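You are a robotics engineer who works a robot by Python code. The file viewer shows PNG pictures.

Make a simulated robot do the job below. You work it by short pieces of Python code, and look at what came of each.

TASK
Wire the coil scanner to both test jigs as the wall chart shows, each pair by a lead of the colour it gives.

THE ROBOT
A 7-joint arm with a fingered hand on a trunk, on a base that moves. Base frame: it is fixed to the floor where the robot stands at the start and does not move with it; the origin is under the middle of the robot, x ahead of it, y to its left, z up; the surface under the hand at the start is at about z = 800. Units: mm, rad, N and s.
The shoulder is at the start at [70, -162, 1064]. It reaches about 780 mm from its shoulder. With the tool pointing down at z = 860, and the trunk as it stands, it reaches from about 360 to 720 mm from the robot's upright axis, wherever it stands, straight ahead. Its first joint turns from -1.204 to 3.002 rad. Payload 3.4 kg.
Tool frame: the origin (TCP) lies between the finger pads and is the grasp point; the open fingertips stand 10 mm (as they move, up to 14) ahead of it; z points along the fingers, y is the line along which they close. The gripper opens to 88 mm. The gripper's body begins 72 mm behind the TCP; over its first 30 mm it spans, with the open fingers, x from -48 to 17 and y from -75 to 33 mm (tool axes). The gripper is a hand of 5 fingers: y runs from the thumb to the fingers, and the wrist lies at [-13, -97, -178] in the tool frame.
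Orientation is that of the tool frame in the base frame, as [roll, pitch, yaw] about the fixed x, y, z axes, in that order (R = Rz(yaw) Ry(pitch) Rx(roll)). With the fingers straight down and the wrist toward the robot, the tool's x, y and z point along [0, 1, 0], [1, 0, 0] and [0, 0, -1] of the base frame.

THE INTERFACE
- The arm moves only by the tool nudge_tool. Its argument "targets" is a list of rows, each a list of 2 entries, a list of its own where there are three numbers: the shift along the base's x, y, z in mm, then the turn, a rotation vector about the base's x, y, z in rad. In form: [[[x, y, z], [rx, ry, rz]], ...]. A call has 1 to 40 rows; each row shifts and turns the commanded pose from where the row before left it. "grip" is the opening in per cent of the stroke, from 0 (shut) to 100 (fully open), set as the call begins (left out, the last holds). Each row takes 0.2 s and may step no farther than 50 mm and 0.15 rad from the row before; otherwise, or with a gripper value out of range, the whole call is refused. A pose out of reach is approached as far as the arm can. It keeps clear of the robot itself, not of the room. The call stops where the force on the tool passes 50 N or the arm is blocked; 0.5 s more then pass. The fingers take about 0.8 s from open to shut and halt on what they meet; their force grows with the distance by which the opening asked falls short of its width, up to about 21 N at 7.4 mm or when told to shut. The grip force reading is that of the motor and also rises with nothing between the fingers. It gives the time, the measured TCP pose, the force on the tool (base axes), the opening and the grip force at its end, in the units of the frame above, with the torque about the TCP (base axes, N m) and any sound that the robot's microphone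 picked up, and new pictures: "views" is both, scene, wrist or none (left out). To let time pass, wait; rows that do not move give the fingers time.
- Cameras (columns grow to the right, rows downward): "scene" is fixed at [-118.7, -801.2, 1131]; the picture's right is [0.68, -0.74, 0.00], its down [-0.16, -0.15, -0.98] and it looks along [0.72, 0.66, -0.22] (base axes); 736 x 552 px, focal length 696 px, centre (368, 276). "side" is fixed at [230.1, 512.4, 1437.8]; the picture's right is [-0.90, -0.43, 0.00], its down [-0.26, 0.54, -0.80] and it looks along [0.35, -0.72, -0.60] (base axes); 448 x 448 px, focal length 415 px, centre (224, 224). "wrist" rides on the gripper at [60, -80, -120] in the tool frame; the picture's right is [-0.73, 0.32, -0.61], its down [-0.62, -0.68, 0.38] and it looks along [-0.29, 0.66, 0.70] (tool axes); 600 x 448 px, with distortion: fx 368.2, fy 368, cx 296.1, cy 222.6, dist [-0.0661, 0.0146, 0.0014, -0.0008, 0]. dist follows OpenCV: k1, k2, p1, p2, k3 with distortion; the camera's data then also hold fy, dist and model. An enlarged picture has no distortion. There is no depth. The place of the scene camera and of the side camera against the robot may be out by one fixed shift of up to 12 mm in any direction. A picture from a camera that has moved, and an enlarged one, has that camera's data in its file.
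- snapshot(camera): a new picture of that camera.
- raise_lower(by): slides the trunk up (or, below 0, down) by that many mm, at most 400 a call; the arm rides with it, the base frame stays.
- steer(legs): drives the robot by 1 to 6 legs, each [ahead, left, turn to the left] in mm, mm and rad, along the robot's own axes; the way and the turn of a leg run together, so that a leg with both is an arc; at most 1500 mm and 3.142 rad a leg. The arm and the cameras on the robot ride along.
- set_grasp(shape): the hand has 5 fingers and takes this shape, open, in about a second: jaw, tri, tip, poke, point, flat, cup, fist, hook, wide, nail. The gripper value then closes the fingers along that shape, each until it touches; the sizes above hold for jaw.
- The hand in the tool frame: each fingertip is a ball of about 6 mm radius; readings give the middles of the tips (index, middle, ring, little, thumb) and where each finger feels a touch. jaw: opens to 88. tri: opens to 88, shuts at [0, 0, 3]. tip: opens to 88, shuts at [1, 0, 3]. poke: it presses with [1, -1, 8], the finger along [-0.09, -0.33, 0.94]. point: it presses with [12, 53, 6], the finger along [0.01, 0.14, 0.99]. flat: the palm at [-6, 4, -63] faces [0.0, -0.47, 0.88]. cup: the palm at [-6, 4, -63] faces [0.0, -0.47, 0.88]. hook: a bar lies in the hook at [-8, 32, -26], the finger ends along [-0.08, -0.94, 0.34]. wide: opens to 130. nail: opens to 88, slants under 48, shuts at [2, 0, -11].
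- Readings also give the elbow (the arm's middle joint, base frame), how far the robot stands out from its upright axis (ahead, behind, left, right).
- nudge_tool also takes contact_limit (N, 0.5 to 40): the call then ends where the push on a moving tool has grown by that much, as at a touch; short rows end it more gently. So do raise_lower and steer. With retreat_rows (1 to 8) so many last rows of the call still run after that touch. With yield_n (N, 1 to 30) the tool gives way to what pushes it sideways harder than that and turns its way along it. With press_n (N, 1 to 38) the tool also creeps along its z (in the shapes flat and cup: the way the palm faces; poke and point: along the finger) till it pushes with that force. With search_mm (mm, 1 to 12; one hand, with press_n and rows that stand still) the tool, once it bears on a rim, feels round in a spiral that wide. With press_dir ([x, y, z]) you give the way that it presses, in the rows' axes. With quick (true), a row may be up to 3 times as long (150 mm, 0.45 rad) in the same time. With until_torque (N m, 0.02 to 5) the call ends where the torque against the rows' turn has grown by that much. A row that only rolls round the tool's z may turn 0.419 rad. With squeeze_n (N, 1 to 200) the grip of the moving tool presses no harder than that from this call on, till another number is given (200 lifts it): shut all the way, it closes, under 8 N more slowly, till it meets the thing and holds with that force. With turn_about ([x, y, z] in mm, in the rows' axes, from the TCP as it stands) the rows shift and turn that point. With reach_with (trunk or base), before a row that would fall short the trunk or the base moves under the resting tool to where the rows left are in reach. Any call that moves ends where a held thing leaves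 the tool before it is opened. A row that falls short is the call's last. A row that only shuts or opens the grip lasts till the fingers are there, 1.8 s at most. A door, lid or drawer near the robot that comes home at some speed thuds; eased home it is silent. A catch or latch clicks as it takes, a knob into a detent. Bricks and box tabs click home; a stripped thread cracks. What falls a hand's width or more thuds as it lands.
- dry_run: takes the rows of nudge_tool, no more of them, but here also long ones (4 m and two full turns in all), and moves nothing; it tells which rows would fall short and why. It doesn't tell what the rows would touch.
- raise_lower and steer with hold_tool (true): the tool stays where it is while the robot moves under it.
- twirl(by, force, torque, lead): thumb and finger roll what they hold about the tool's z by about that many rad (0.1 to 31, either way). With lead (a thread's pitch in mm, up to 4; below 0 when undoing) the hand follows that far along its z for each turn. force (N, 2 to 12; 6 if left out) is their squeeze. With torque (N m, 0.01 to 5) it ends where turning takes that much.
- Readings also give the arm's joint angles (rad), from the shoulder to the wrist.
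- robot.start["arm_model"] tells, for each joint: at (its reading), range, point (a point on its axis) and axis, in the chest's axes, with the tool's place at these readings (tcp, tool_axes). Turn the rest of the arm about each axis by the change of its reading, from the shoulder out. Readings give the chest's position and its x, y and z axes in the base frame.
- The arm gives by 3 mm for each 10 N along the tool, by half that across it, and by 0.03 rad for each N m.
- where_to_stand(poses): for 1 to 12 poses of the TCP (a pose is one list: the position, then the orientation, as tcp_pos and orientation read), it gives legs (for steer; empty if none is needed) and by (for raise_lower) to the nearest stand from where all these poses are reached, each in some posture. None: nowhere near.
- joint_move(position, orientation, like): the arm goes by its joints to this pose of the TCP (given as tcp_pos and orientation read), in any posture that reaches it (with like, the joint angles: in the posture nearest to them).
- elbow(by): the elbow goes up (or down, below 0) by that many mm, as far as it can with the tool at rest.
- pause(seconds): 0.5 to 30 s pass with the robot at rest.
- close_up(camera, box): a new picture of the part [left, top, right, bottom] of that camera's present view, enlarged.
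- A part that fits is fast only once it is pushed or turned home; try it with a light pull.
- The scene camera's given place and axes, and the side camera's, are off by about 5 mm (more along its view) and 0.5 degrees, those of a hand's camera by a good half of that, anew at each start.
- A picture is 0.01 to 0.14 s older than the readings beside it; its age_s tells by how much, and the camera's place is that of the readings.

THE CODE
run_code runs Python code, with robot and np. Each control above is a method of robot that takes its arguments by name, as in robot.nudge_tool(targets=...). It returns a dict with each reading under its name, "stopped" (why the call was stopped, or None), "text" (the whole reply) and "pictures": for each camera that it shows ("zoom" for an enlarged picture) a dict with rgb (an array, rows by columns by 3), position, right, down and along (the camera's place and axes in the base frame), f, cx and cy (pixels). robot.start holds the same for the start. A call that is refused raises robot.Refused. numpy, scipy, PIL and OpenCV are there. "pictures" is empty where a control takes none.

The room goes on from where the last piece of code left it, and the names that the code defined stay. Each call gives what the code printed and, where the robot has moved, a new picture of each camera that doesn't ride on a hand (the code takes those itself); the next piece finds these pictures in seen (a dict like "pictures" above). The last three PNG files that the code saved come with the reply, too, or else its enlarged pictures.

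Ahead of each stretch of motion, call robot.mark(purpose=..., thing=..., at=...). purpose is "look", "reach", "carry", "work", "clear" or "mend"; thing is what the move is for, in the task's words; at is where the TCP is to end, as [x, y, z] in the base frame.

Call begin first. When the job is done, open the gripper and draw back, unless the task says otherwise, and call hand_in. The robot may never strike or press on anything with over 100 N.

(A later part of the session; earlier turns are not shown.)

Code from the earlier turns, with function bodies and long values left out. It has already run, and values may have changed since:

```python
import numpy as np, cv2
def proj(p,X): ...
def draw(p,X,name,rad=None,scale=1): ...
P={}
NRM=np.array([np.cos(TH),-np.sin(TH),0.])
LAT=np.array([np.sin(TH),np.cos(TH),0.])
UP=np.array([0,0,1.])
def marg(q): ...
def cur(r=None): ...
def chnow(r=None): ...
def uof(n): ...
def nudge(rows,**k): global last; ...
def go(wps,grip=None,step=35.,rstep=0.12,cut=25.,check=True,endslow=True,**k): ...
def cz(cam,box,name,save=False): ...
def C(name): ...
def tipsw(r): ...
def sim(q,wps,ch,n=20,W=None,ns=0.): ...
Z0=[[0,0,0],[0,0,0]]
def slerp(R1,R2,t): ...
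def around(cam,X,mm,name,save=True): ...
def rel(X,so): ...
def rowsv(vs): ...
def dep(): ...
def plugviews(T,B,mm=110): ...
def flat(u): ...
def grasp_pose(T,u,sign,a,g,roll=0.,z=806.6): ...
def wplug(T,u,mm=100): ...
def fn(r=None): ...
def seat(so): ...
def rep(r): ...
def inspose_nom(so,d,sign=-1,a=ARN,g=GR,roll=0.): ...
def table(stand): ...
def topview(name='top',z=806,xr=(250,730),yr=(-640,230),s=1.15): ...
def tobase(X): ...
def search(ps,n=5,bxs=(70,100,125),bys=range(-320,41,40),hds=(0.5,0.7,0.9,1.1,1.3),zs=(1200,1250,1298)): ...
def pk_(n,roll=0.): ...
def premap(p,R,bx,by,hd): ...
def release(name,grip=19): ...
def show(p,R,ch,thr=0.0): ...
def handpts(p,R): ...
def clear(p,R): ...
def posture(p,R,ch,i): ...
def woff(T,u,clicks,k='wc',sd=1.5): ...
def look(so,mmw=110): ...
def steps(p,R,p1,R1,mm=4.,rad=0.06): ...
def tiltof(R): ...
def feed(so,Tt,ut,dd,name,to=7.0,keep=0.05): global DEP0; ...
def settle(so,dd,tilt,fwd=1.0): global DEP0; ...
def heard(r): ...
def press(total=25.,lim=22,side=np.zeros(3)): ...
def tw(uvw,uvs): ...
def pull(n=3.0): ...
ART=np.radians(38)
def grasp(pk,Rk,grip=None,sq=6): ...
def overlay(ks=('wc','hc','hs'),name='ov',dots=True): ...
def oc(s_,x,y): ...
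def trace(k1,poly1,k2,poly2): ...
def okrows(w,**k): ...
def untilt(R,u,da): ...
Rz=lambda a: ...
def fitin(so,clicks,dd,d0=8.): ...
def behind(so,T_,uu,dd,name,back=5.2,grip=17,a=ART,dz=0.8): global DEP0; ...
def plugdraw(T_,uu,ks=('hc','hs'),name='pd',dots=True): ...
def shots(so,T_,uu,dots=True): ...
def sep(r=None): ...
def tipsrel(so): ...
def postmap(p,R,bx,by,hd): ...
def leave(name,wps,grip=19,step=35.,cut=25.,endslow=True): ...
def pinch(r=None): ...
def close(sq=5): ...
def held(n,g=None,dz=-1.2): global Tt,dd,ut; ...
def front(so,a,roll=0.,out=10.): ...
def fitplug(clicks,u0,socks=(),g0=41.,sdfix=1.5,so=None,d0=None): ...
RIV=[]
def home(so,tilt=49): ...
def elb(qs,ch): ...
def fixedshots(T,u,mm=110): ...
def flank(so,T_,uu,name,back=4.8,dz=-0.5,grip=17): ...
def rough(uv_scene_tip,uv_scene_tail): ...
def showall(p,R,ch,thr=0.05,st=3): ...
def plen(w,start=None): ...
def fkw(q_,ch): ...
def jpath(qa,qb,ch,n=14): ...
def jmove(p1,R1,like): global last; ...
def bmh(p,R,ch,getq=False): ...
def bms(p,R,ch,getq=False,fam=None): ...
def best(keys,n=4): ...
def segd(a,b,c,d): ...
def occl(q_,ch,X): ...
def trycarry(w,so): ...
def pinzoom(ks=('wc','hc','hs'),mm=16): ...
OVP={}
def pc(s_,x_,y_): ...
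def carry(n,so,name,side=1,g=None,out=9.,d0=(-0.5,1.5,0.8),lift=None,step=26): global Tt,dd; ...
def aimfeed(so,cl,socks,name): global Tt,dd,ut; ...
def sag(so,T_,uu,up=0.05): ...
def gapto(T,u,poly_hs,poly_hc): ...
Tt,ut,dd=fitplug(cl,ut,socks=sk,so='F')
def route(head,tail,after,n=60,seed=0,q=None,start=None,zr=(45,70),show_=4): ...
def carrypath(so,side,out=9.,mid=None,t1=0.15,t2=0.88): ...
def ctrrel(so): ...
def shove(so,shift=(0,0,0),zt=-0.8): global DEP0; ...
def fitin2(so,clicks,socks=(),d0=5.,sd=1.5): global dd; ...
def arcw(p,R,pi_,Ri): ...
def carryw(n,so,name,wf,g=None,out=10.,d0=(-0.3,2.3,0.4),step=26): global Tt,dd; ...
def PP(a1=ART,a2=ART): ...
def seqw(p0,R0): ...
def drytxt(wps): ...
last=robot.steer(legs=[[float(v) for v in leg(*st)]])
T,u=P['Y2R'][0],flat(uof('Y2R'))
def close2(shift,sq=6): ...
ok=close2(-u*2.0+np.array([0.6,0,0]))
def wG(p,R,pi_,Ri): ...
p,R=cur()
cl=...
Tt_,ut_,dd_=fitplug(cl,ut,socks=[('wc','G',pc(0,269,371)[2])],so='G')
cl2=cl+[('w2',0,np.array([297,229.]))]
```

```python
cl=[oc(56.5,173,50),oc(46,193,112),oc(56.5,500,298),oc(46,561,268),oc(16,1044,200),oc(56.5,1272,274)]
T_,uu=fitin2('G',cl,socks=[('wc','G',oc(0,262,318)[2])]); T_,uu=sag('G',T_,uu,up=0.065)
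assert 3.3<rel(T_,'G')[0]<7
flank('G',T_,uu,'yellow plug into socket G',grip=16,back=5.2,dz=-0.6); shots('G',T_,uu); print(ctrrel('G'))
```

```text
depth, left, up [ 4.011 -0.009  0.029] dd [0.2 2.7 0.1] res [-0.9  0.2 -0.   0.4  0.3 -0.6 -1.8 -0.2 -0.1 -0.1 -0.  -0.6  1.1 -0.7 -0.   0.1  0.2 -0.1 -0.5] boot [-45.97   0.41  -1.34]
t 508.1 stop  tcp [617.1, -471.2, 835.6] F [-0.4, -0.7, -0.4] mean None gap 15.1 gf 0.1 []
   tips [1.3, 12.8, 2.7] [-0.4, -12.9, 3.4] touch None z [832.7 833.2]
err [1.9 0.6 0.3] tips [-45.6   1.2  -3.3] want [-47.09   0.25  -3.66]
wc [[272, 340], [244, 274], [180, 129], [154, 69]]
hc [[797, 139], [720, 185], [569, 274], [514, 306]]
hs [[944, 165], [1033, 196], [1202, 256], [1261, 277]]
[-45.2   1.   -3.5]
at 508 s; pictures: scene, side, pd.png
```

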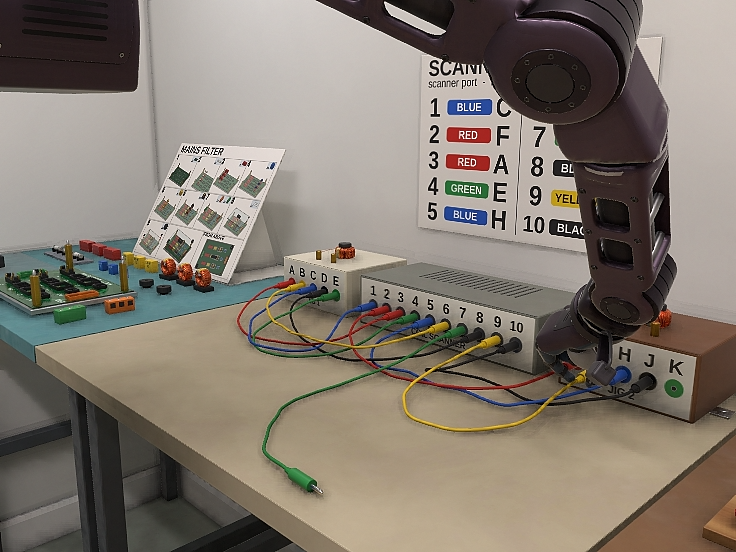

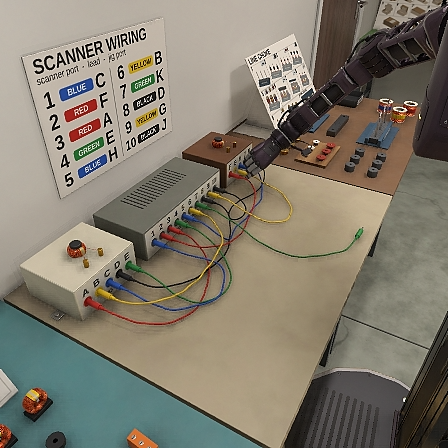

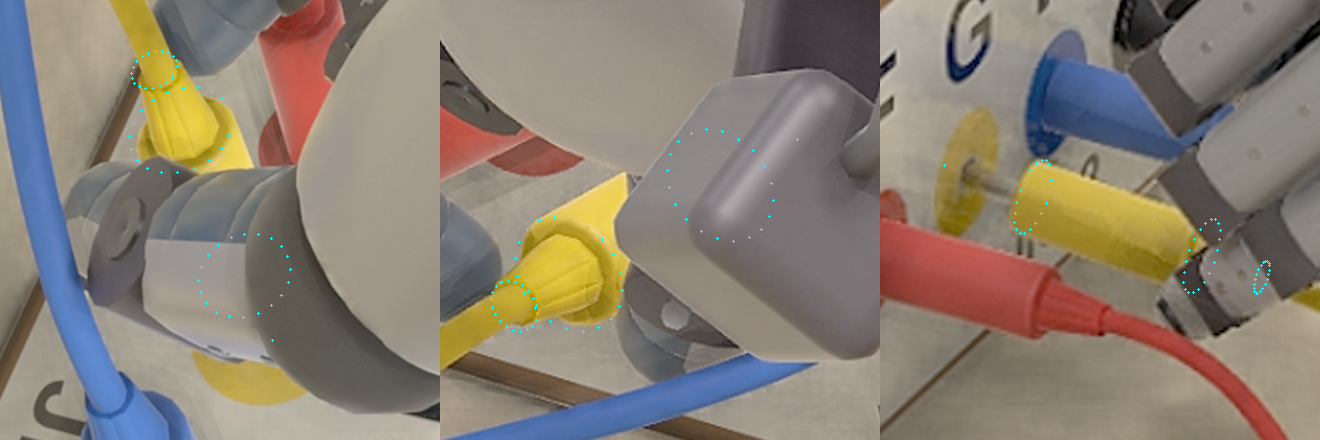

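```python
s_=shove('G',(-1.0,-0.6,0),zt=-0.8); seat('G')
```

```text
t 509.1 stop  tcp [615.5, -472.6, 836.1] F [-0.1, -0.1, 0.1] mean None gap 2.7 gf 7.1 []
   tips [1.2, 8.0, 3.1] [0.2, -7.5, 2.7] touch [[0.5, 4.1, 4.3], None, None, None, [0.1, -2.5, 3.9]] z [832.9 833.9]
15.5 [-47.4   0.   -2.8] [-46.7  -0.6  -3. ]
t 510.8 stop  tcp [632.0, -474.0, 838.6] F [-14.2, 1.7, 1.2] mean None gap 4.3 gf 6.8 ['heard: snap']
   tips [2.0, 7.3, 3.0] [2.7, -6.8, 2.4] touch [[0.8, 4.9, 4.1], None, None, None, [2.5, -2.9, 2.8]] z [835. 835.]
14.1 [-30.2  -0.8  -0.5] -14.3 True
t 513.0 stop  tcp [628.0, -472.2, 837.9] F [2.3, 0.1, -1.1] mean [0.66, 0.51, 0.37] gap 3.6 gf 7.0 []
   tips [1.3, 7.9, 3.0] [-0.3, -6.3, 2.1] touch [[0.7, 4.2, 4.5], None, None, None, [0.2, -2.2, 2.6]] z [834.8 836.4]
pull 2.3 depth 11.9
at 513 s; pictures: scene, side, seat.png
```

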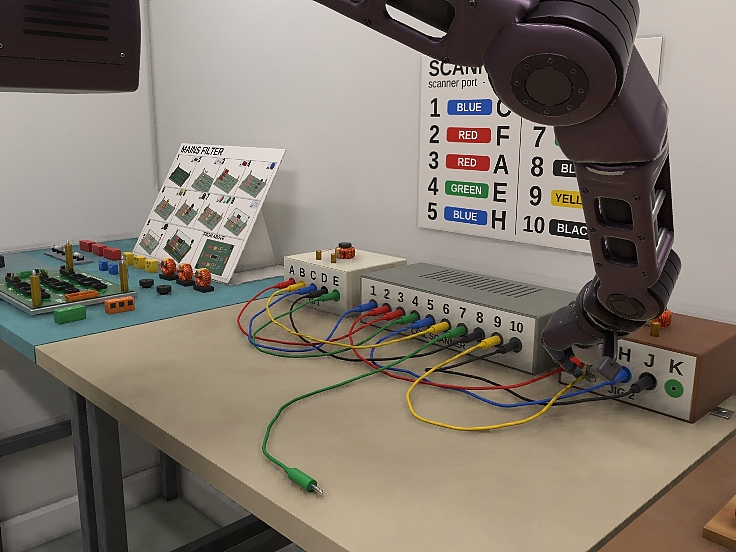

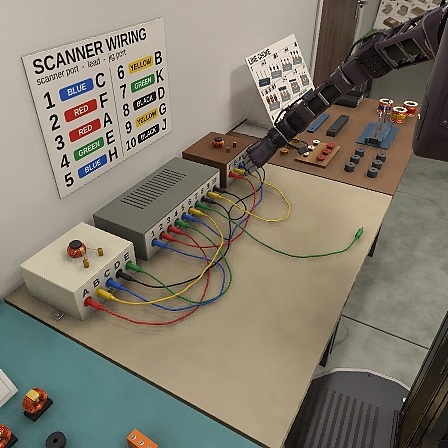

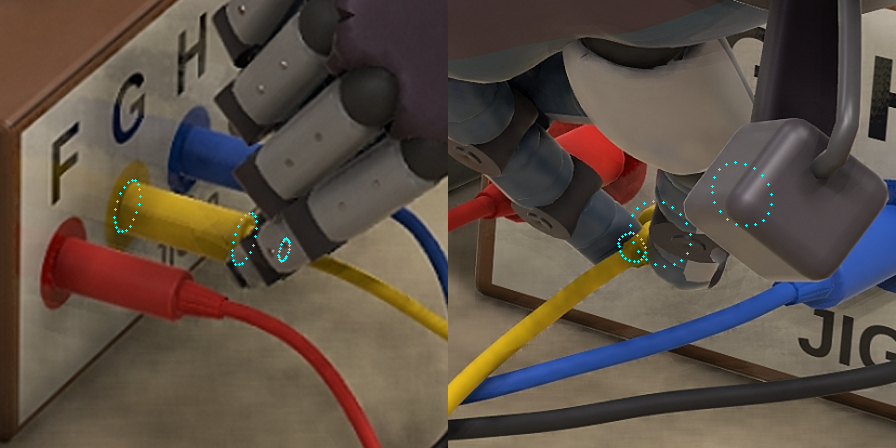

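```python
T,u=P['G2R'][0],flat(uof('G2R')); plugviews(T,T-56*u,100)
pk,Rk=grasp_pose(T,u,-1,ART,41,0,807.3); pk=pk-u*1.0+np.array([0.5,0,0]); print(pk,bms(pk,Rk,chnow(),True),chnow()[0])
p,R=cur(); pi_,Ri=inspose_nom('K',-11,a=ART,g=41); pe,_=inspose_nom('K',24,a=ART,g=47); print(bms(pe,Ri,chnow(),True))
head=[(p-NRM*6+UP*16,R),(p-NRM*42+UP*44+LAT*2,R)]; tail=[(pk+[14,-4,42],slerp(R,Rk,0.96)),(pk+[0,0,3.5],Rk)]
w3=wG(pk,Rk,pi_,Ri)+[(pe,Ri)]
o=route(head,tail,w3,n=80,show_=6)
for o_ in o[:6]: print([a[0].round(0).tolist() for a in o_[1]],drytxt(o_[1]+[(pk-UP*3,Rk)]+w3).split('\n')[0][:160])
```

```text
hc [[492.0, 357.0], [255.0, 203.0]]
hs [[247.0, 189.0], [202.0, 265.0]]
[ 277.175 -354.304  809.787] (np.float64(0.1478011136385784), array([-0.709,  0.203, -0.515,  2.014, -1.125, -1.266,  0.754])) [  98.2 -175.  1300.9]
(np.float64(-0.07531449929965806), array([ 0.981,  0.704, -2.464,  0.325, -2.395, -1.069, -3.074]))
26.4 20.0 562 -0.07 [-0.63  0.33 -0.65  2.03 -1.06 -1.42  0.82] [ 0.73  0.73 -0.88  0.33 -0.79  1.07  0.33] True
26.4 20.1 557 -0.07 [-0.62  0.33 -0.66  2.03 -1.06 -1.43  0.83] [ 0.72  0.72 -0.87  0.33 -0.8   1.07  0.33] True
26.5 20.2 556 -0.08 [-0.6   0.36 -0.69  2.03 -1.04 -1.46  0.84] [ 0.72  0.72 -0.83  0.33 -0.84  1.08  0.34] True
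26.5 20.2 558 -0.07 [-0.63  0.33 -0.65  2.03 -1.06 -1.42  0.82] [ 0.73  0.73 -0.89  0.33 -0.79  1.07  0.33] True
26.7 20.4 553 -0.07 [-0.63  0.33 -0.66  2.03 -1.06 -1.42  0.82] [ 0.72  0.73 -0.88  0.33 -0.79  1.07  0.33] True
26.7 20.3 557 -0.09 [-0.6   0.36 -0.7   2.03 -1.04 -1.47  0.85] [ 0.72  0.72 -0.81  0.33 -0.85  1.08  0.34] True
[[622.0, -472.0, 854.0], [586.0, -467.0, 882.0], [419.0, -376.0, 891.0], [291.0, -358.0, 852.0], [277.0, -354.0, 813.0]] every row is in reach
[[622.0, -472.0, 854.0], [586.0, -467.0, 882.0], [457.0, -384.0, 890.0], [291.0, -358.0, 852.0], [277.0, -354.0, 813.0]] every row is in reach
[[622.0, -472.0, 854.0], [586.0, -467.0, 882.0], [381.0, -395.0, 889.0], [291.0, -358.0, 852.0], [277.0, -354.0, 813.0]] every row is in reach
[[622.0, -472.0, 854.0], [586.0, -467.0, 882.0], [476.0, -437.0, 894.0], [291.0, -358.0, 852.0], [277.0, -354.0, 813.0]] every row is in reach
[[622.0, -472.0, 854.0], [586.0, -467.0, 882.0], [466.0, -435.0, 904.0], [291.0, -358.0, 852.0], [277.0, -354.0, 813.0]] every row is in reach
[[622.0, -472.0, 854.0], [586.0, -467.0, 882.0], [427.0, -402.0, 905.0], [291.0, -358.0, 852.0], [277.0, -354.0, 813.0]] every row is in reach
at 513 s; pictures: scene, side, hc.png, hs.png
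```

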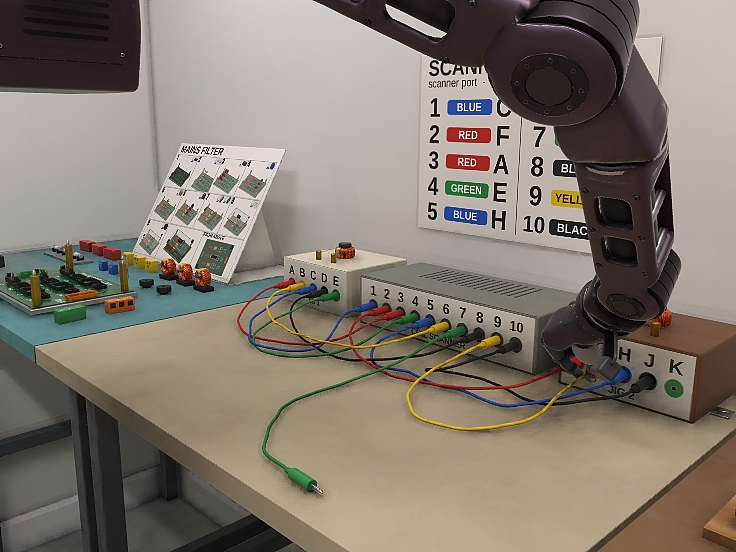

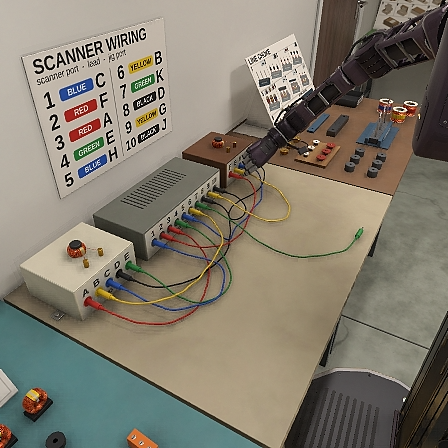

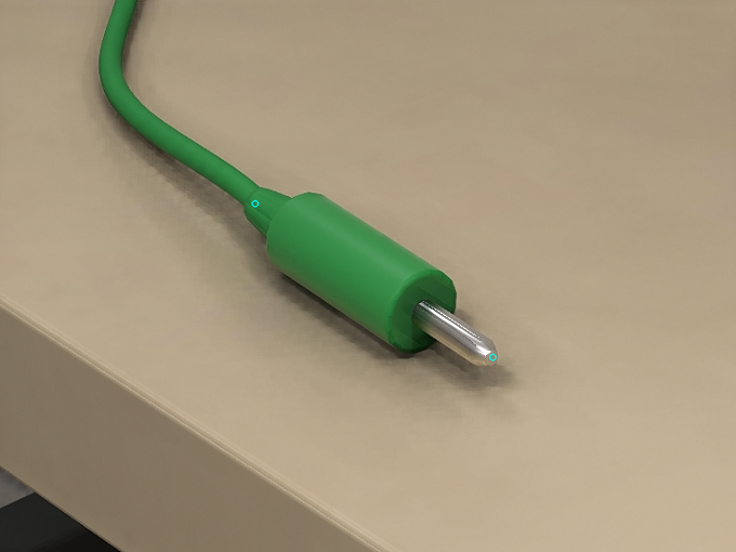

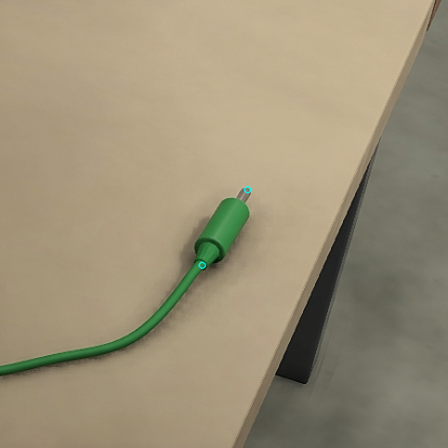

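```python
w=o[1][1]
p,R=release('yellow plug in G',grip=18)
w[0]=(p-NRM*6+UP*16,R)
robot.mark(purpose='reach',thing='green lead, plug for socket K',at=pk.round(1).tolist())
r=go(w,step=34); rep(r); print(r['joint angles'],r['elbow'])
seat('G'); wplug(T,u); fixedshots(T,u)
```

```text
t 514.2 stop  tcp [626.1, -473.0, 839.3] F [0.3, -0.1, 0.2] mean [1.12, -0.22, 0.41] gap 18.1 gf 0.1 []
   tips [0.3, 14.0, 3.1] [-0.4, -14.6, 2.1] touch None z [836.7 837.9]
go 19 rows; err [-0.6 -0.8 -0.8] [0.005 0.002 0.003]  t 519.1 stop None tcp [276.6, -355.1, 812.5] F [0.0, -0.1, -0.6] gap 17.9 gf 0.1
t 519.1 stop  tcp [276.6, -355.1, 812.5] F [0.0, -0.1, -0.6] mean None gap 17.9 gf 0.1 []
   tips [0.3, 14.0, 3.1] [-0.4, -14.0, 1.2] touch None z [809.8 811.8]
[-0.712, 0.195, -0.503, 2.032, -1.114, -1.258, 0.728] [-9.0, -384.5, 1054.8]
[[333.0, 306.0], [316.0, 260.0], [276.0, 156.0], [260.0, 115.0]]
at 519 s; pictures: scene, side, seat.png, wc.png, fx.png
```

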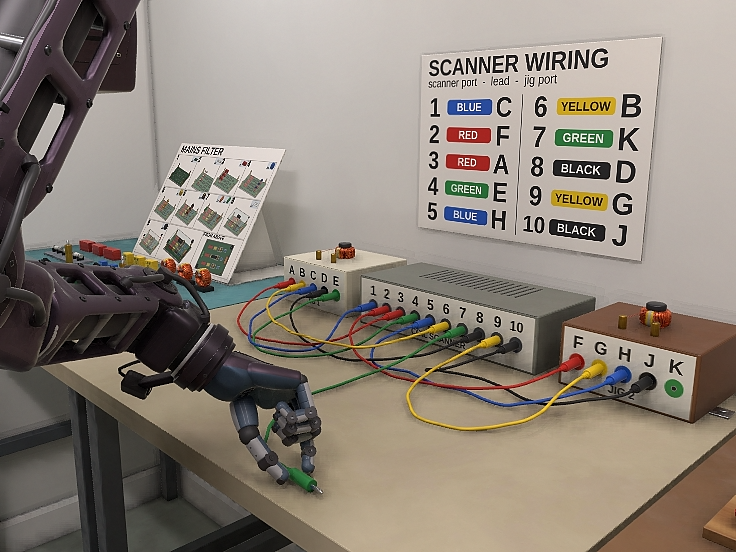

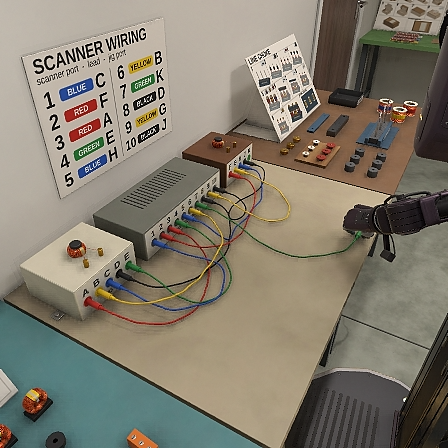

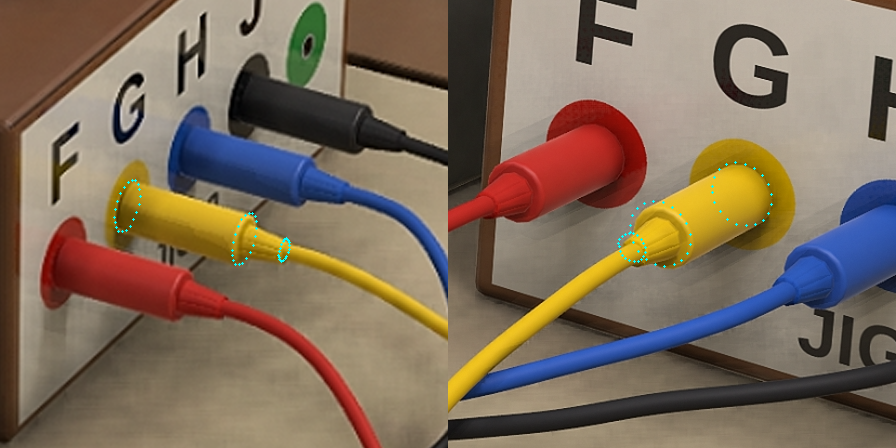

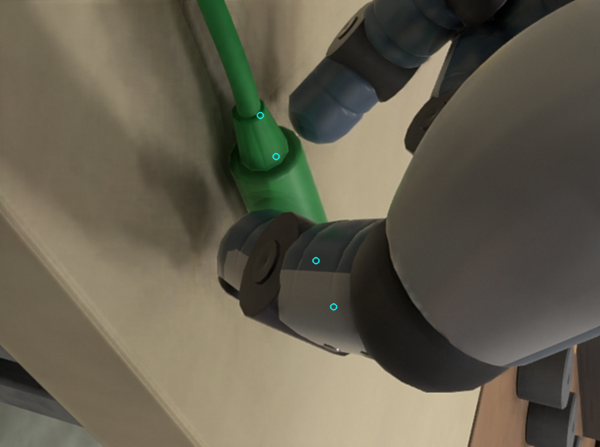

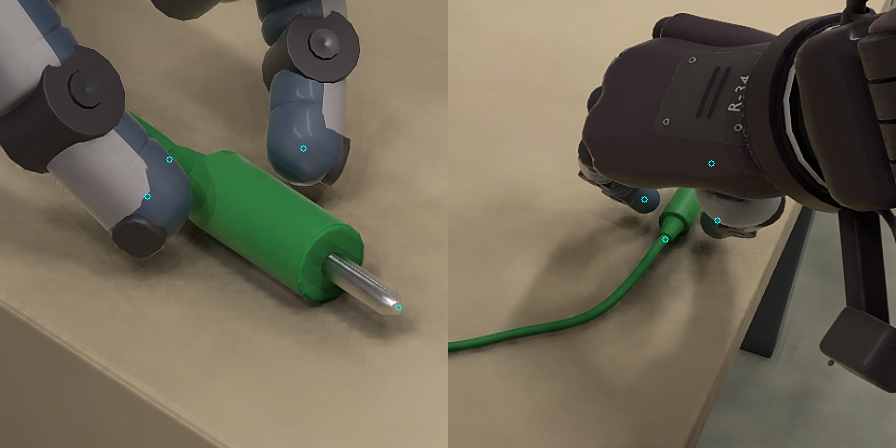

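```python
ok=close(6)
if ok:
    u=held('G2R',41.); Tt=Tt+np.array([0.62,0,0.79])*2.0; dd=np.array([0.,2.7,0.4]); p,R=cur(); pi_,Ri=front('K',ART,out=11.)
    h_=pi_-p; h_[2]=0; h_/=np.linalg.norm(h_)
    wa=[(p+[0,0,14],R),(p+h_*25+UP*52,slerp(R,Ri,0.15)),(pi_-NRM*58+UP*90,Ri)]
    wb=[(pi_-NRM*18+UP*5,Ri),(pi_,Ri)]
    qa=sim(last['joint angles'],wa,chnow()); ch2=(chnow()[0]-UP*60,chnow()[1]); qb=sim(qa[-1],wb+[(pi_+NRM*30,Ri)],ch2)
    print(okrows(wa),marg(qa).min().round(2),qa[-1].round(2),marg(qb).min().round(2),qb[-1].round(2))
    t_=drytxt(wa+[(a+UP*60,b) for a,b in wb+[(pi_+NRM*32,Ri)]]); print(t_[:120])
    if 'every row is in reach' in t_:
        robot.mark(purpose='carry',thing='green plug to socket K',at=pi_.round(1).tolist())
        r=go(wa,step=26,rstep=0.115,cut=30); rep(r); print(sep())
        last=robot.raise_lower(by=-60); rep(last); print(sep(),last['joint angles'])
        r=go(wb,step=18,cut=16); rep(r); print(r['joint angles'],sep())
        look('K'); pinzoom(); overlay()
```

```text
t 519.8 stop  tcp [278.8, -354.5, 809.1] F [0.2, 0.9, 3.8] mean [-0.18, 0.23, 1.12] gap 17.9 gf 0.1 []
   tips [0.3, 14.0, 3.1] [-0.4, -14.0, 1.2] touch [[2.0, 15.9, 10.7], None, None, None, None] z [806.4 808.4]
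t 521.0 stop  tcp [278.9, -354.7, 808.4] F [1.5, -0.3, 4.1] mean [1.79, 0.24, 4.18] gap 6.3 gf 6.2 []
   tips [-0.7, 9.8, 4.5] [-0.1, -9.6, 1.8] touch [[2.2, 9.0, 7.4], None, None, None, [0.9, -5.5, 3.4]] z [805.3 807. ]
grasp ok True sep 19.4
g 41.0 [-32.3   0.3  29. ] [-0.79  -0.002  0.613]
True 0.14 [ 0.27  1.33 -0.8   1.41 -0.61  0.66  0.63] 0.43 [ 0.65  0.97 -0.88  0.83 -0.84  0.93  0.63]
every row is in reach
fingertips at the last pose, as now bent (base frame): [[638.0, -554.0, 899.0], [614.0, -566.0, 93
go 18 rows; err [-1.1 -0.7  0.6] [-0.008  0.001 -0.001]  t 525.9 stop None tcp [545.1, -559.1, 931.6] F [-0.1, 0.1, -0.3] gap 5.3 gf 3.2
t 525.9 stop  tcp [545.1, -559.1, 931.6] F [-0.1, 0.1, -0.3] mean None gap 5.3 gf 3.2 []
   tips [1.2, 9.7, 3.8] [-0.1, -9.6, 1.8] touch [[1.0, 5.6, 4.4], None, None, None, [0.3, -4.7, 3.7]] z [927.8 930.3]
19.3
t 527.7 stop  tcp [544.9, -559.3, 872.3] F [-0.4, 0.4, -0.1] mean None gap 5.9 gf 2.5 []
   tips [0.6, 9.0, 4.1] [-0.1, -9.6, 1.8] touch [[0.9, 6.1, 4.2], None, None, None, [1.5, -5.2, 3.8]] z [868.6 871. ]
18.6 [0.29, 1.361, -0.833, 1.447, -0.6, 0.627, 0.637]
go 7 rows; err [ 1.4  1.7 -1.2] [ 0.    -0.006  0.   ]  t 529.7 stop None tcp [605.5, -560.5, 839.8] F [0.7, 0.9, -0.4] gap 5.9 gf 3.0
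t 529.7 stop  tcp [605.5, -560.5, 839.8] F [0.7, 0.9, -0.4] mean None gap 5.9 gf 3.0 []
   tips [0.6, 9.0, 4.1] [-0.1, -9.6, 1.8] touch [[1.1, 6.2, 4.2], None, None, None, [0.7, -4.8, 4.3]] z [836.2 838.4]
[0.52, 1.096, -0.883, 1.07, -0.766, 0.805, 0.654] 18.6
wc pred tip/front/rear/tail [[307.0, 257.0], [289.0, 212.0], [249.0, 109.0], [234.0, 69.0]] socket [[323.0, 279.0]]
hc pred tip/front/rear/tail [[406.0, 267.0], [366.0, 292.0], [287.0, 343.0], [259.0, 360.0]] socket [[426.0, 244.0]]
hs pred tip/front/rear/tail [[206.0, 223.0], [236.0, 231.0], [294.0, 246.0], [314.0, 252.0]] socket [[187.0, 216.0]]
wc [[237, 263], [191, 144]]
hc [[695, 198], [600, 257]]
hs [[1026, 200], [1224, 253]]
wc tip/front/rear/tail in overlay [[255, 309], [233, 254], [185, 130], [165, 78]]
hc tip/front/rear/tail in overlay [[760, 157], [697, 197], [572, 275], [527, 303]]
hs tip/front/rear/tail in overlay [[982, 188], [1057, 208], [1201, 247], [1251, 261]]
at 530 s; pictures: scene, side, hs.png, pin.png, ov.png
```

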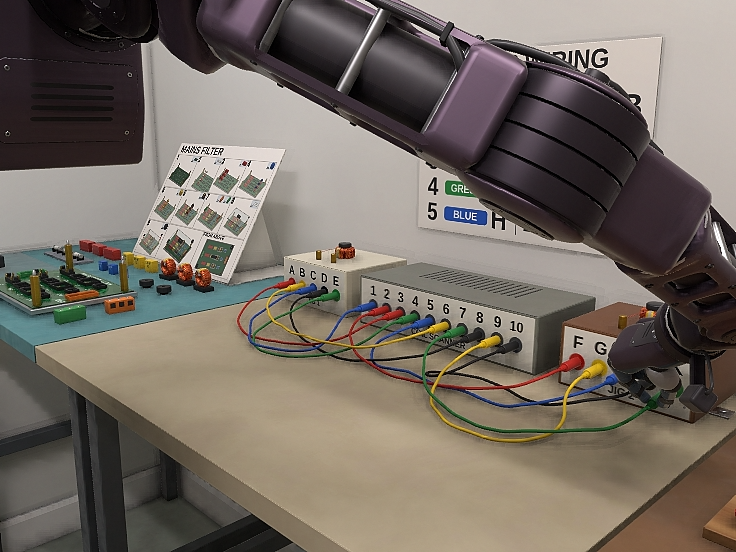

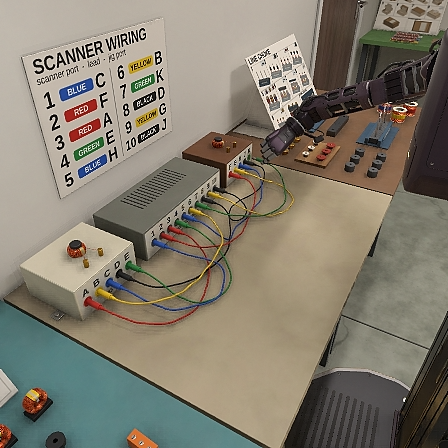

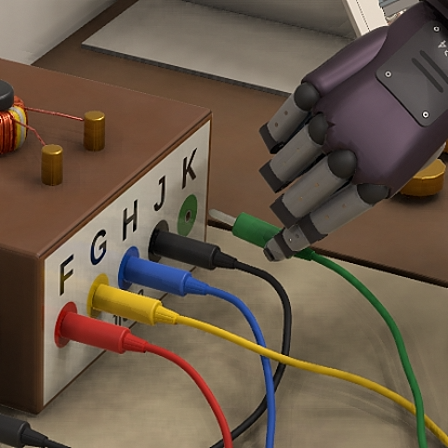

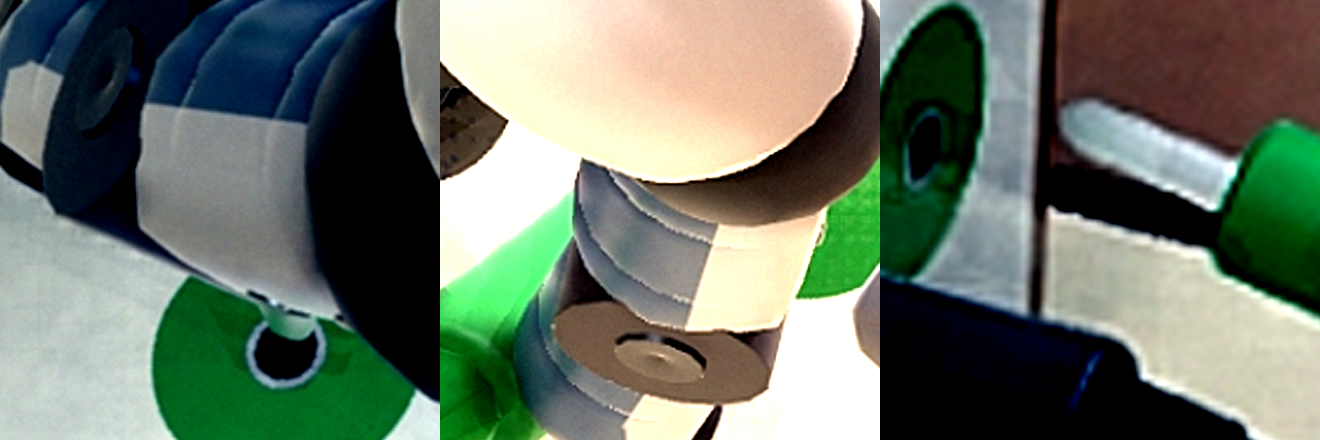

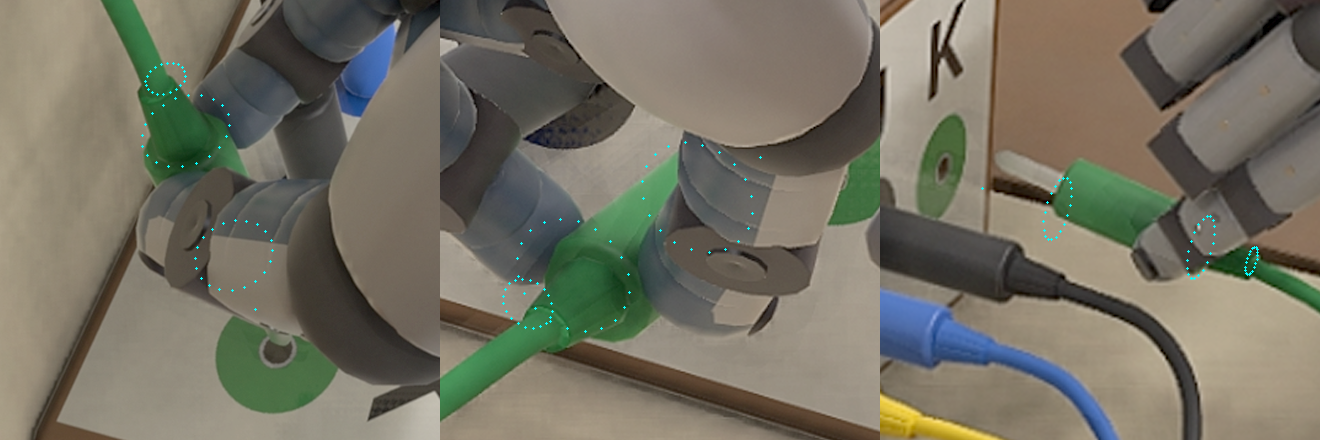

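```python
p,R=cur(); print(proj(C('hs'),[p+R@v+dd for v in RIV]).round(0))
cl=[pc(0,297,329),pc(0,1064,119),oc(56.5,157,92),oc(46,188,148),oc(56.5,540,328),oc(46,598,294),oc(16,1073,188),oc(56.5,1256,266),('hs','r0',np.array([388,73.])),('hs','r1',np.array([425,114.]))]
Tt_,ut_,dd_=fitplug(cl,ut,socks=[('wc','K',pc(0,286,353)[2])],so='K'); print(R@ut_, tiltof(R))
```

```text
[[386.  79.]
 [424. 119.]]
tip [-35.2  -3.5  26.3] axis [-0.857 -0.045  0.514] g 42.6 pinch off axis [0.1 1.6 0.9] off [-1.3  2.  -0.9] res [-0.   0.4  0.1 -0.   0.3 -0.3 -1.6 -1.   2.4  0.2 -1.  -1.6 -1.  -0.1 -0.  -0.   0.6  4.3  1.1  3.6  0.2  0.3]
tip rel. hole (in, left, up) [-10.24  -2.79   3.7 ] sd [0.36 0.34 0.33] axis left/up -0.043 0.125 sd [0.007 0.007]
[ 0.986 -0.108  0.125] 0.6659979026857168
at 530 s; pictures: none, as the robot has not moved
```

```python
aimfeed('K',cl,[('wc','K',pc(0,286,353)[2])],'green plug into socket K'); print(last['joint angles'])
```

```text
tip [-35.2  -3.5  26.3] axis [-0.857 -0.045  0.514] g 42.6 pinch off axis [0.1 1.6 0.9] off [-1.3  2.  -0.9] res [-0.   0.4  0.1 -0.   0.3 -0.3 -1.6 -1.   2.4  0.2 -1.  -1.6 -1.  -0.1 -0.  -0.   0.6  4.3  1.1  3.6  0.2  0.3]
tip rel. hole (in, left, up) [-10.24  -2.79   3.7 ] sd [0.36 0.34 0.33] axis left/up -0.043 0.125 sd [0.007 0.007]
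t 532.0 stop stopped in row 8: the force on the tool changed by as much a tcp [620.1, -560.6, 840.5] F [-1.0, 0.2, 0.8] mean None gap 3.0 gf 4.3 []
   tips [1.0, 9.9, 4.6] [0.9, -10.0, 2.3] touch [[2.4, 6.6, 5.6], None, None, None, [2.1, -3.9, 4.8]] z [836.1 838.1]
depth 4.4
[-38.5   1.5  -0.1]
wc [[280, 342], [247, 275], [175, 127], [145, 67]]
hc [[791, 127], [717, 180], [572, 282], [520, 319]]
hs [[943, 172], [1033, 199], [1202, 252], [1262, 270]]
[0.677, 1.005, -0.946, 0.876, -0.855, 0.977, 0.695]
at 532 s; pictures: scene, side, pd.png
```

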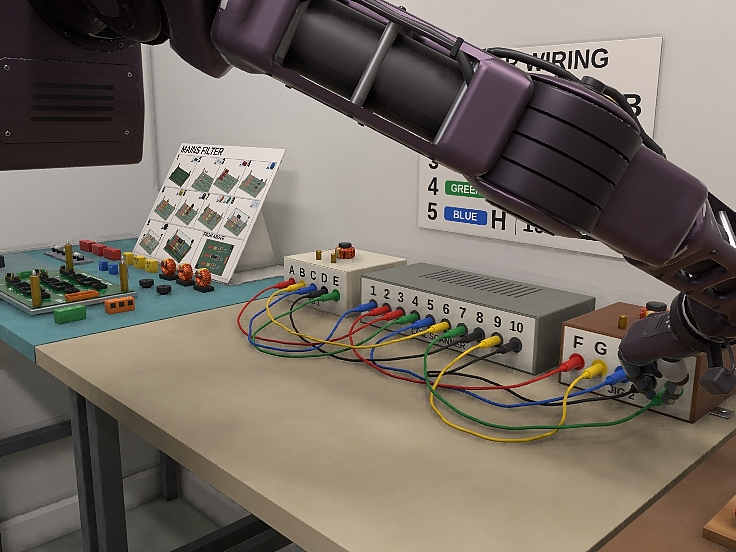

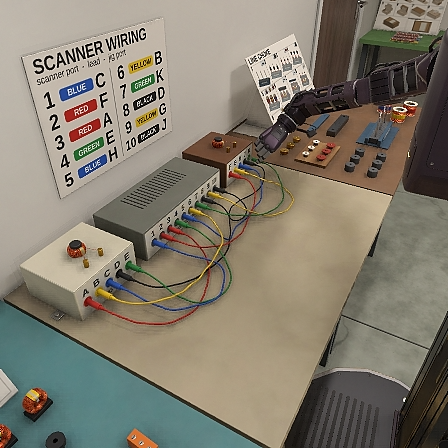

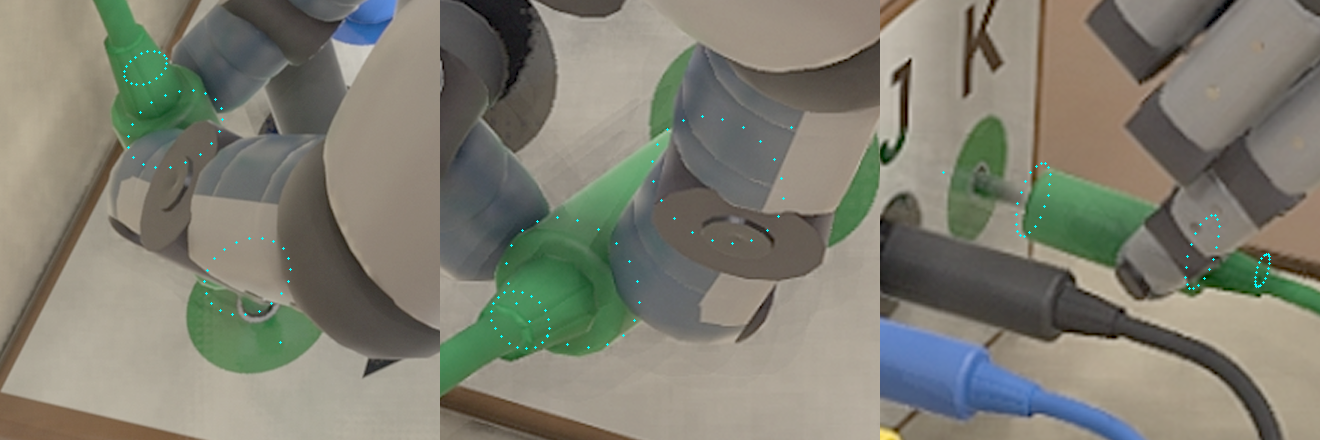

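```python
cl=[oc(56.5,124,38),oc(46,158,108),oc(56.5,502,334),oc(46,558,293),oc(16,1043,207),oc(56.5,1270,283)]
dd0=dd.copy()
T_,uu=fitin2('K',cl,socks=[('wc','K',oc(0,257,303)[2])]); print(ctrrel('K'),tipsrel('K'))
p,R=cur(); X=[p+R@v+dd for v in RIV]; print(proj(C('hs'),X).round(0)); draw(C('hs'),X+list(tipsw(last)[[0,4]]+dd),'hs'); draw(C('hc'),list(tipsw(last)[[0,4]]+dd),'hc')
```

```text
depth, left, up [ 4.459 -0.015  0.07 ] dd [-0.9  0.5  1.1] res [ 0.2  1.  -1.  -3.1  0.3 -0.4 -0.2  0.1 -0.5 -1.  -0.5 -0.6  1.1  0.9 -0.1  0.4  0.2 -1.   1.3] boot [-45.42   0.67  -3.19]
[-37.5  -0.2   2.3] [-38.    0.    1.9]
[[327.  54.]
 [368.  90.]]
at 532 s; pictures: hs.png, hc.png
```

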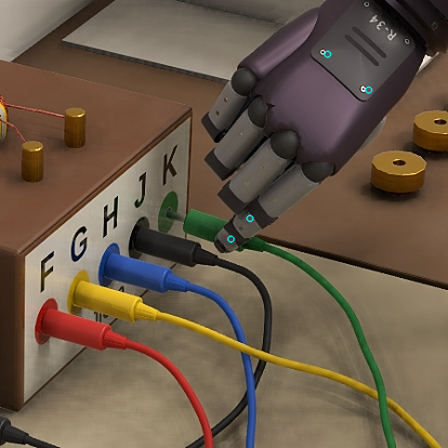

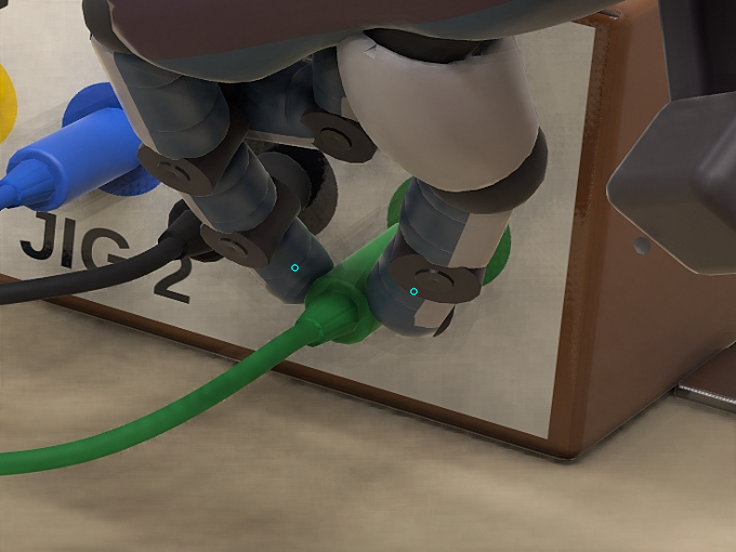

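```python
dd=np.array([-0.9,0.8,0.8]); T_,uu=sag('K',T_,uu,up=0.075)
flank('K',T_,uu,'green plug into socket K',grip=16,back=5.2,dz=-0.6); shots('K',T_,uu); print(ctrrel('K'))
draw(C('hc'),list(tipsw(last)[[0,4]]+dd)+[T_-51*uu],'hc')
```

```text
t 534.3 stop  tcp [611.5, -560.9, 834.2] F [-0.1, 0.1, -0.7] mean None gap 12.5 gf 0.1 []
   tips [0.2, 13.5, 4.0] [0.3, -13.2, 3.2] touch None z [830.9 831.5]
err [ 0.7 -1.3  0.1] tips [-45.7  -0.4  -4.3] want [-46.61   0.41  -4.1 ]
wc [[272, 340], [244, 274], [180, 129], [154, 69]]
hc [[792, 123], [718, 178], [571, 285], [519, 324]]
hs [[944, 165], [1033, 197], [1202, 255], [1262, 276]]
[-45.9  -0.8  -4.2]
at 534 s; pictures: scene, side, pd.png, hc.png
```

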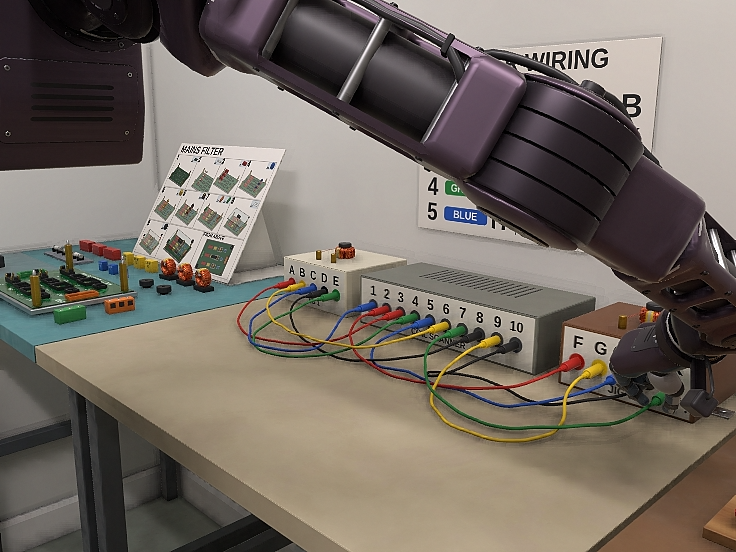

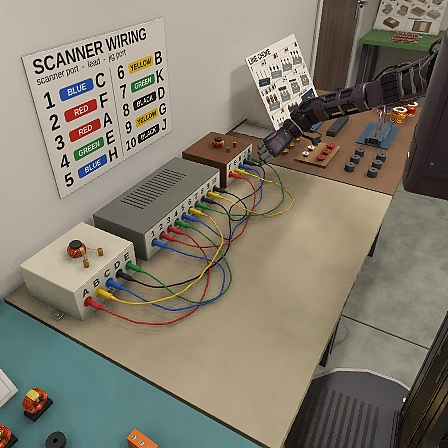

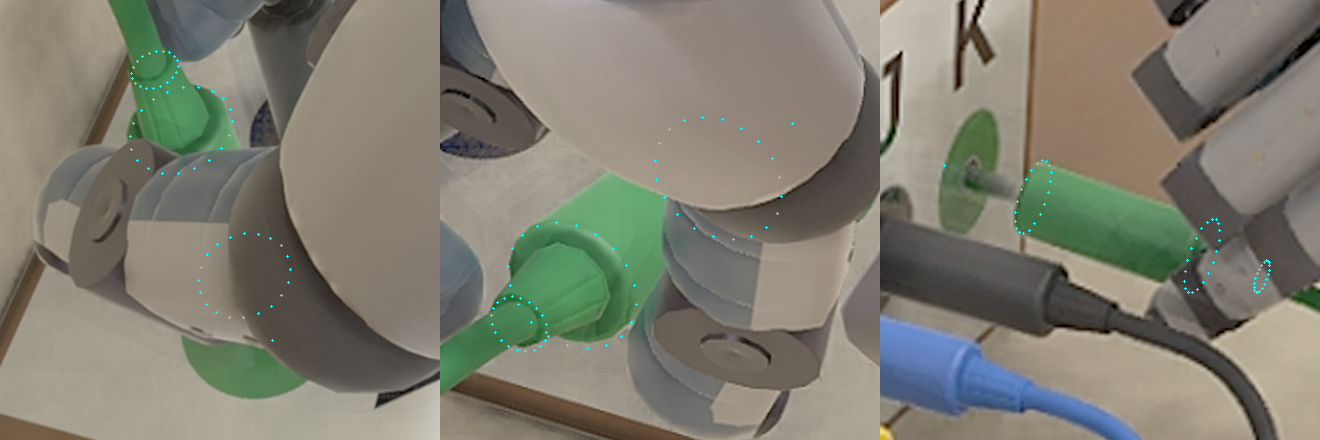

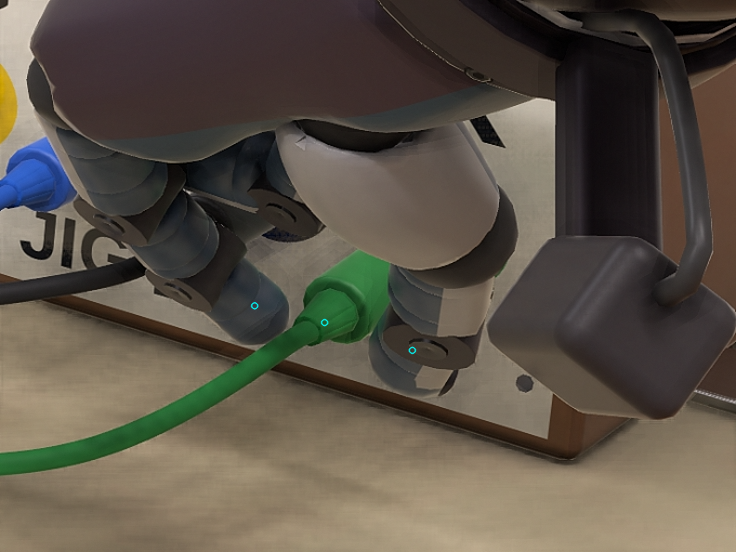

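```python
s_=shove('K',(-0.3,0.8,0.6),zt=-0.6); seat('K')
```

```text
t 535.1 stop  tcp [609.8, -559.0, 833.1] F [-0.3, -0.5, 0.9] mean None gap 0.0 gf 4.8 []
   tips [1.3, 6.2, 3.9] [-0.7, -7.3, 3.1] touch [[-0.9, 3.3, 2.8], None, None, None, [-1.4, -4.2, 2.8]] z [829.2 831.1]
13.5 [-47.6   0.7  -5.3] [-47.7   0.9  -5.3]
t 536.8 stop  tcp [626.8, -560.9, 836.2] F [-17.1, 1.2, -3.3] mean None gap 0.2 gf 7.1 ['heard: snap']
   tips [1.8, 5.3, 3.4] [2.1, -7.2, 3.1] touch [[-0.4, 3.8, 3.1], None, None, None, [1.5, -3.9, 1.9]] z [832.4 832.5]
12.5 [-30.6   0.2  -2.2] -17.1 True
t 538.7 stop  tcp [622.1, -561.2, 836.2] F [2.4, -0.9, -2.4] mean [-0.16, -0.08, -2.35] gap 0.2 gf 7.1 []
   tips [2.1, 4.3, 3.9] [0.2, -5.9, 3.0] touch [[0.0, 1.8, 1.2], None, None, None, [-1.7, -2.6, 0.8]] z [831.8 833.7]
pull 2.5 depth 11.3
at 539 s; pictures: scene, side, seat.png
```

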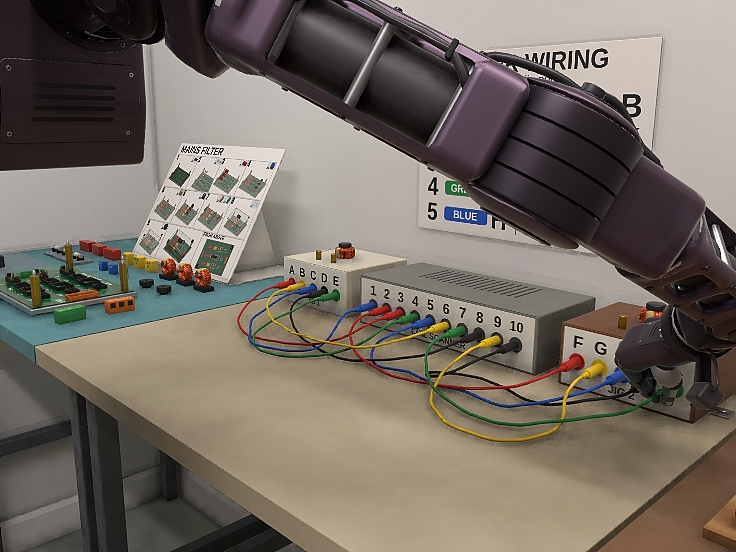

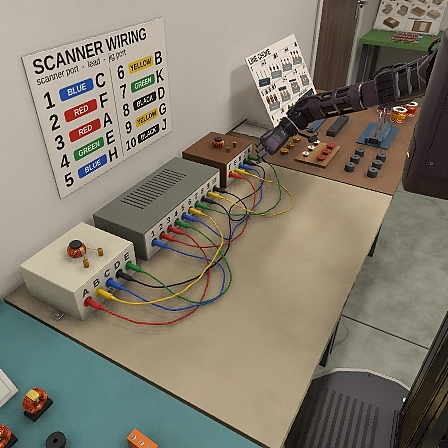

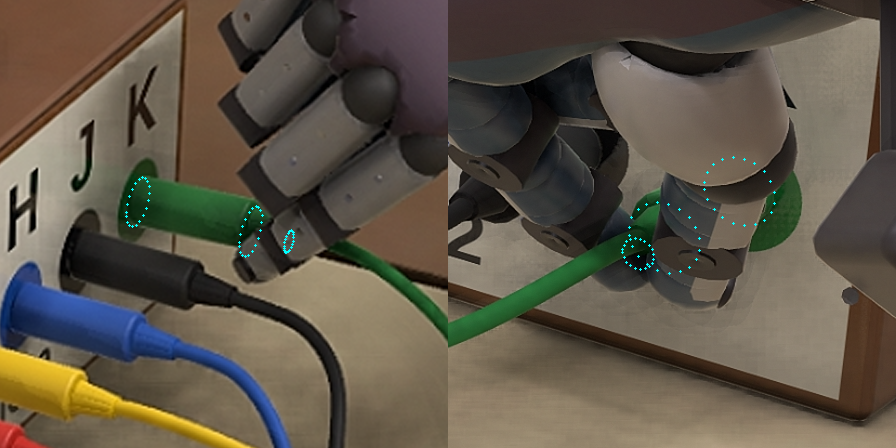

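```python
p,R=release('green plug in K',grip=18)
pf=np.array([450.,-540.,1000.])
robot.mark(purpose='clear',thing='green plug in K',at=pf.tolist())
r=go([(p-NRM*6+UP*16,R),(p-NRM*42+UP*55,R)],step=30,endslow=False); rep(r)
r=go([(pf,R)],step=36,grip=100); rep(r)
cz('scene',[225,240,385,360],'f1',True); cz('scene',[345,270,535,412],'f2',True); cz('scene',[545,315,705,435],'f3',True)
```

```text
t 540.0 stop  tcp [620.7, -561.2, 838.6] F [0.1, 0.5, 0.2] mean [0.88, -0.1, -1.07] gap 16.2 gf 0.1 []
   tips [0.6, 14.0, 4.2] [0.3, -15.3, 3.5] touch None z [834.9 835.7]
go 4 rows; err [-0.4  1.  -1.4] [ 0.001 -0.001 -0.001]  t 541.3 stop None tcp [578.4, -557.4, 892.2] F [0.3, 0.4, -0.3] gap 16.2 gf 0.0
t 541.3 stop  tcp [578.4, -557.4, 892.2] F [0.3, 0.4, -0.3] mean None gap 16.2 gf 0.0 []
   tips [0.6, 14.0, 4.2] [0.3, -15.3, 3.5] touch None z [888.5 889.3]
go 8 rows; err [ 1.1 -0.6  1.4] [-0.001 -0.002 -0.002]  t 543.3 stop None tcp [451.1, -540.6, 1001.4] F [0.5, 0.2, 0.2] gap 83.6 gf 0.1
t 543.3 stop  tcp [451.1, -540.6, 1001.4] F [0.5, 0.2, 0.2] mean None gap 83.6 gf 0.1 []
   tips [-0.4, 48.8, 2.4] [0.1, -50.3, 0.5] touch None z [ 999.6 1001.1]
at 543 s; pictures: scene, side, f1.png, f2.png, f3.png
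```

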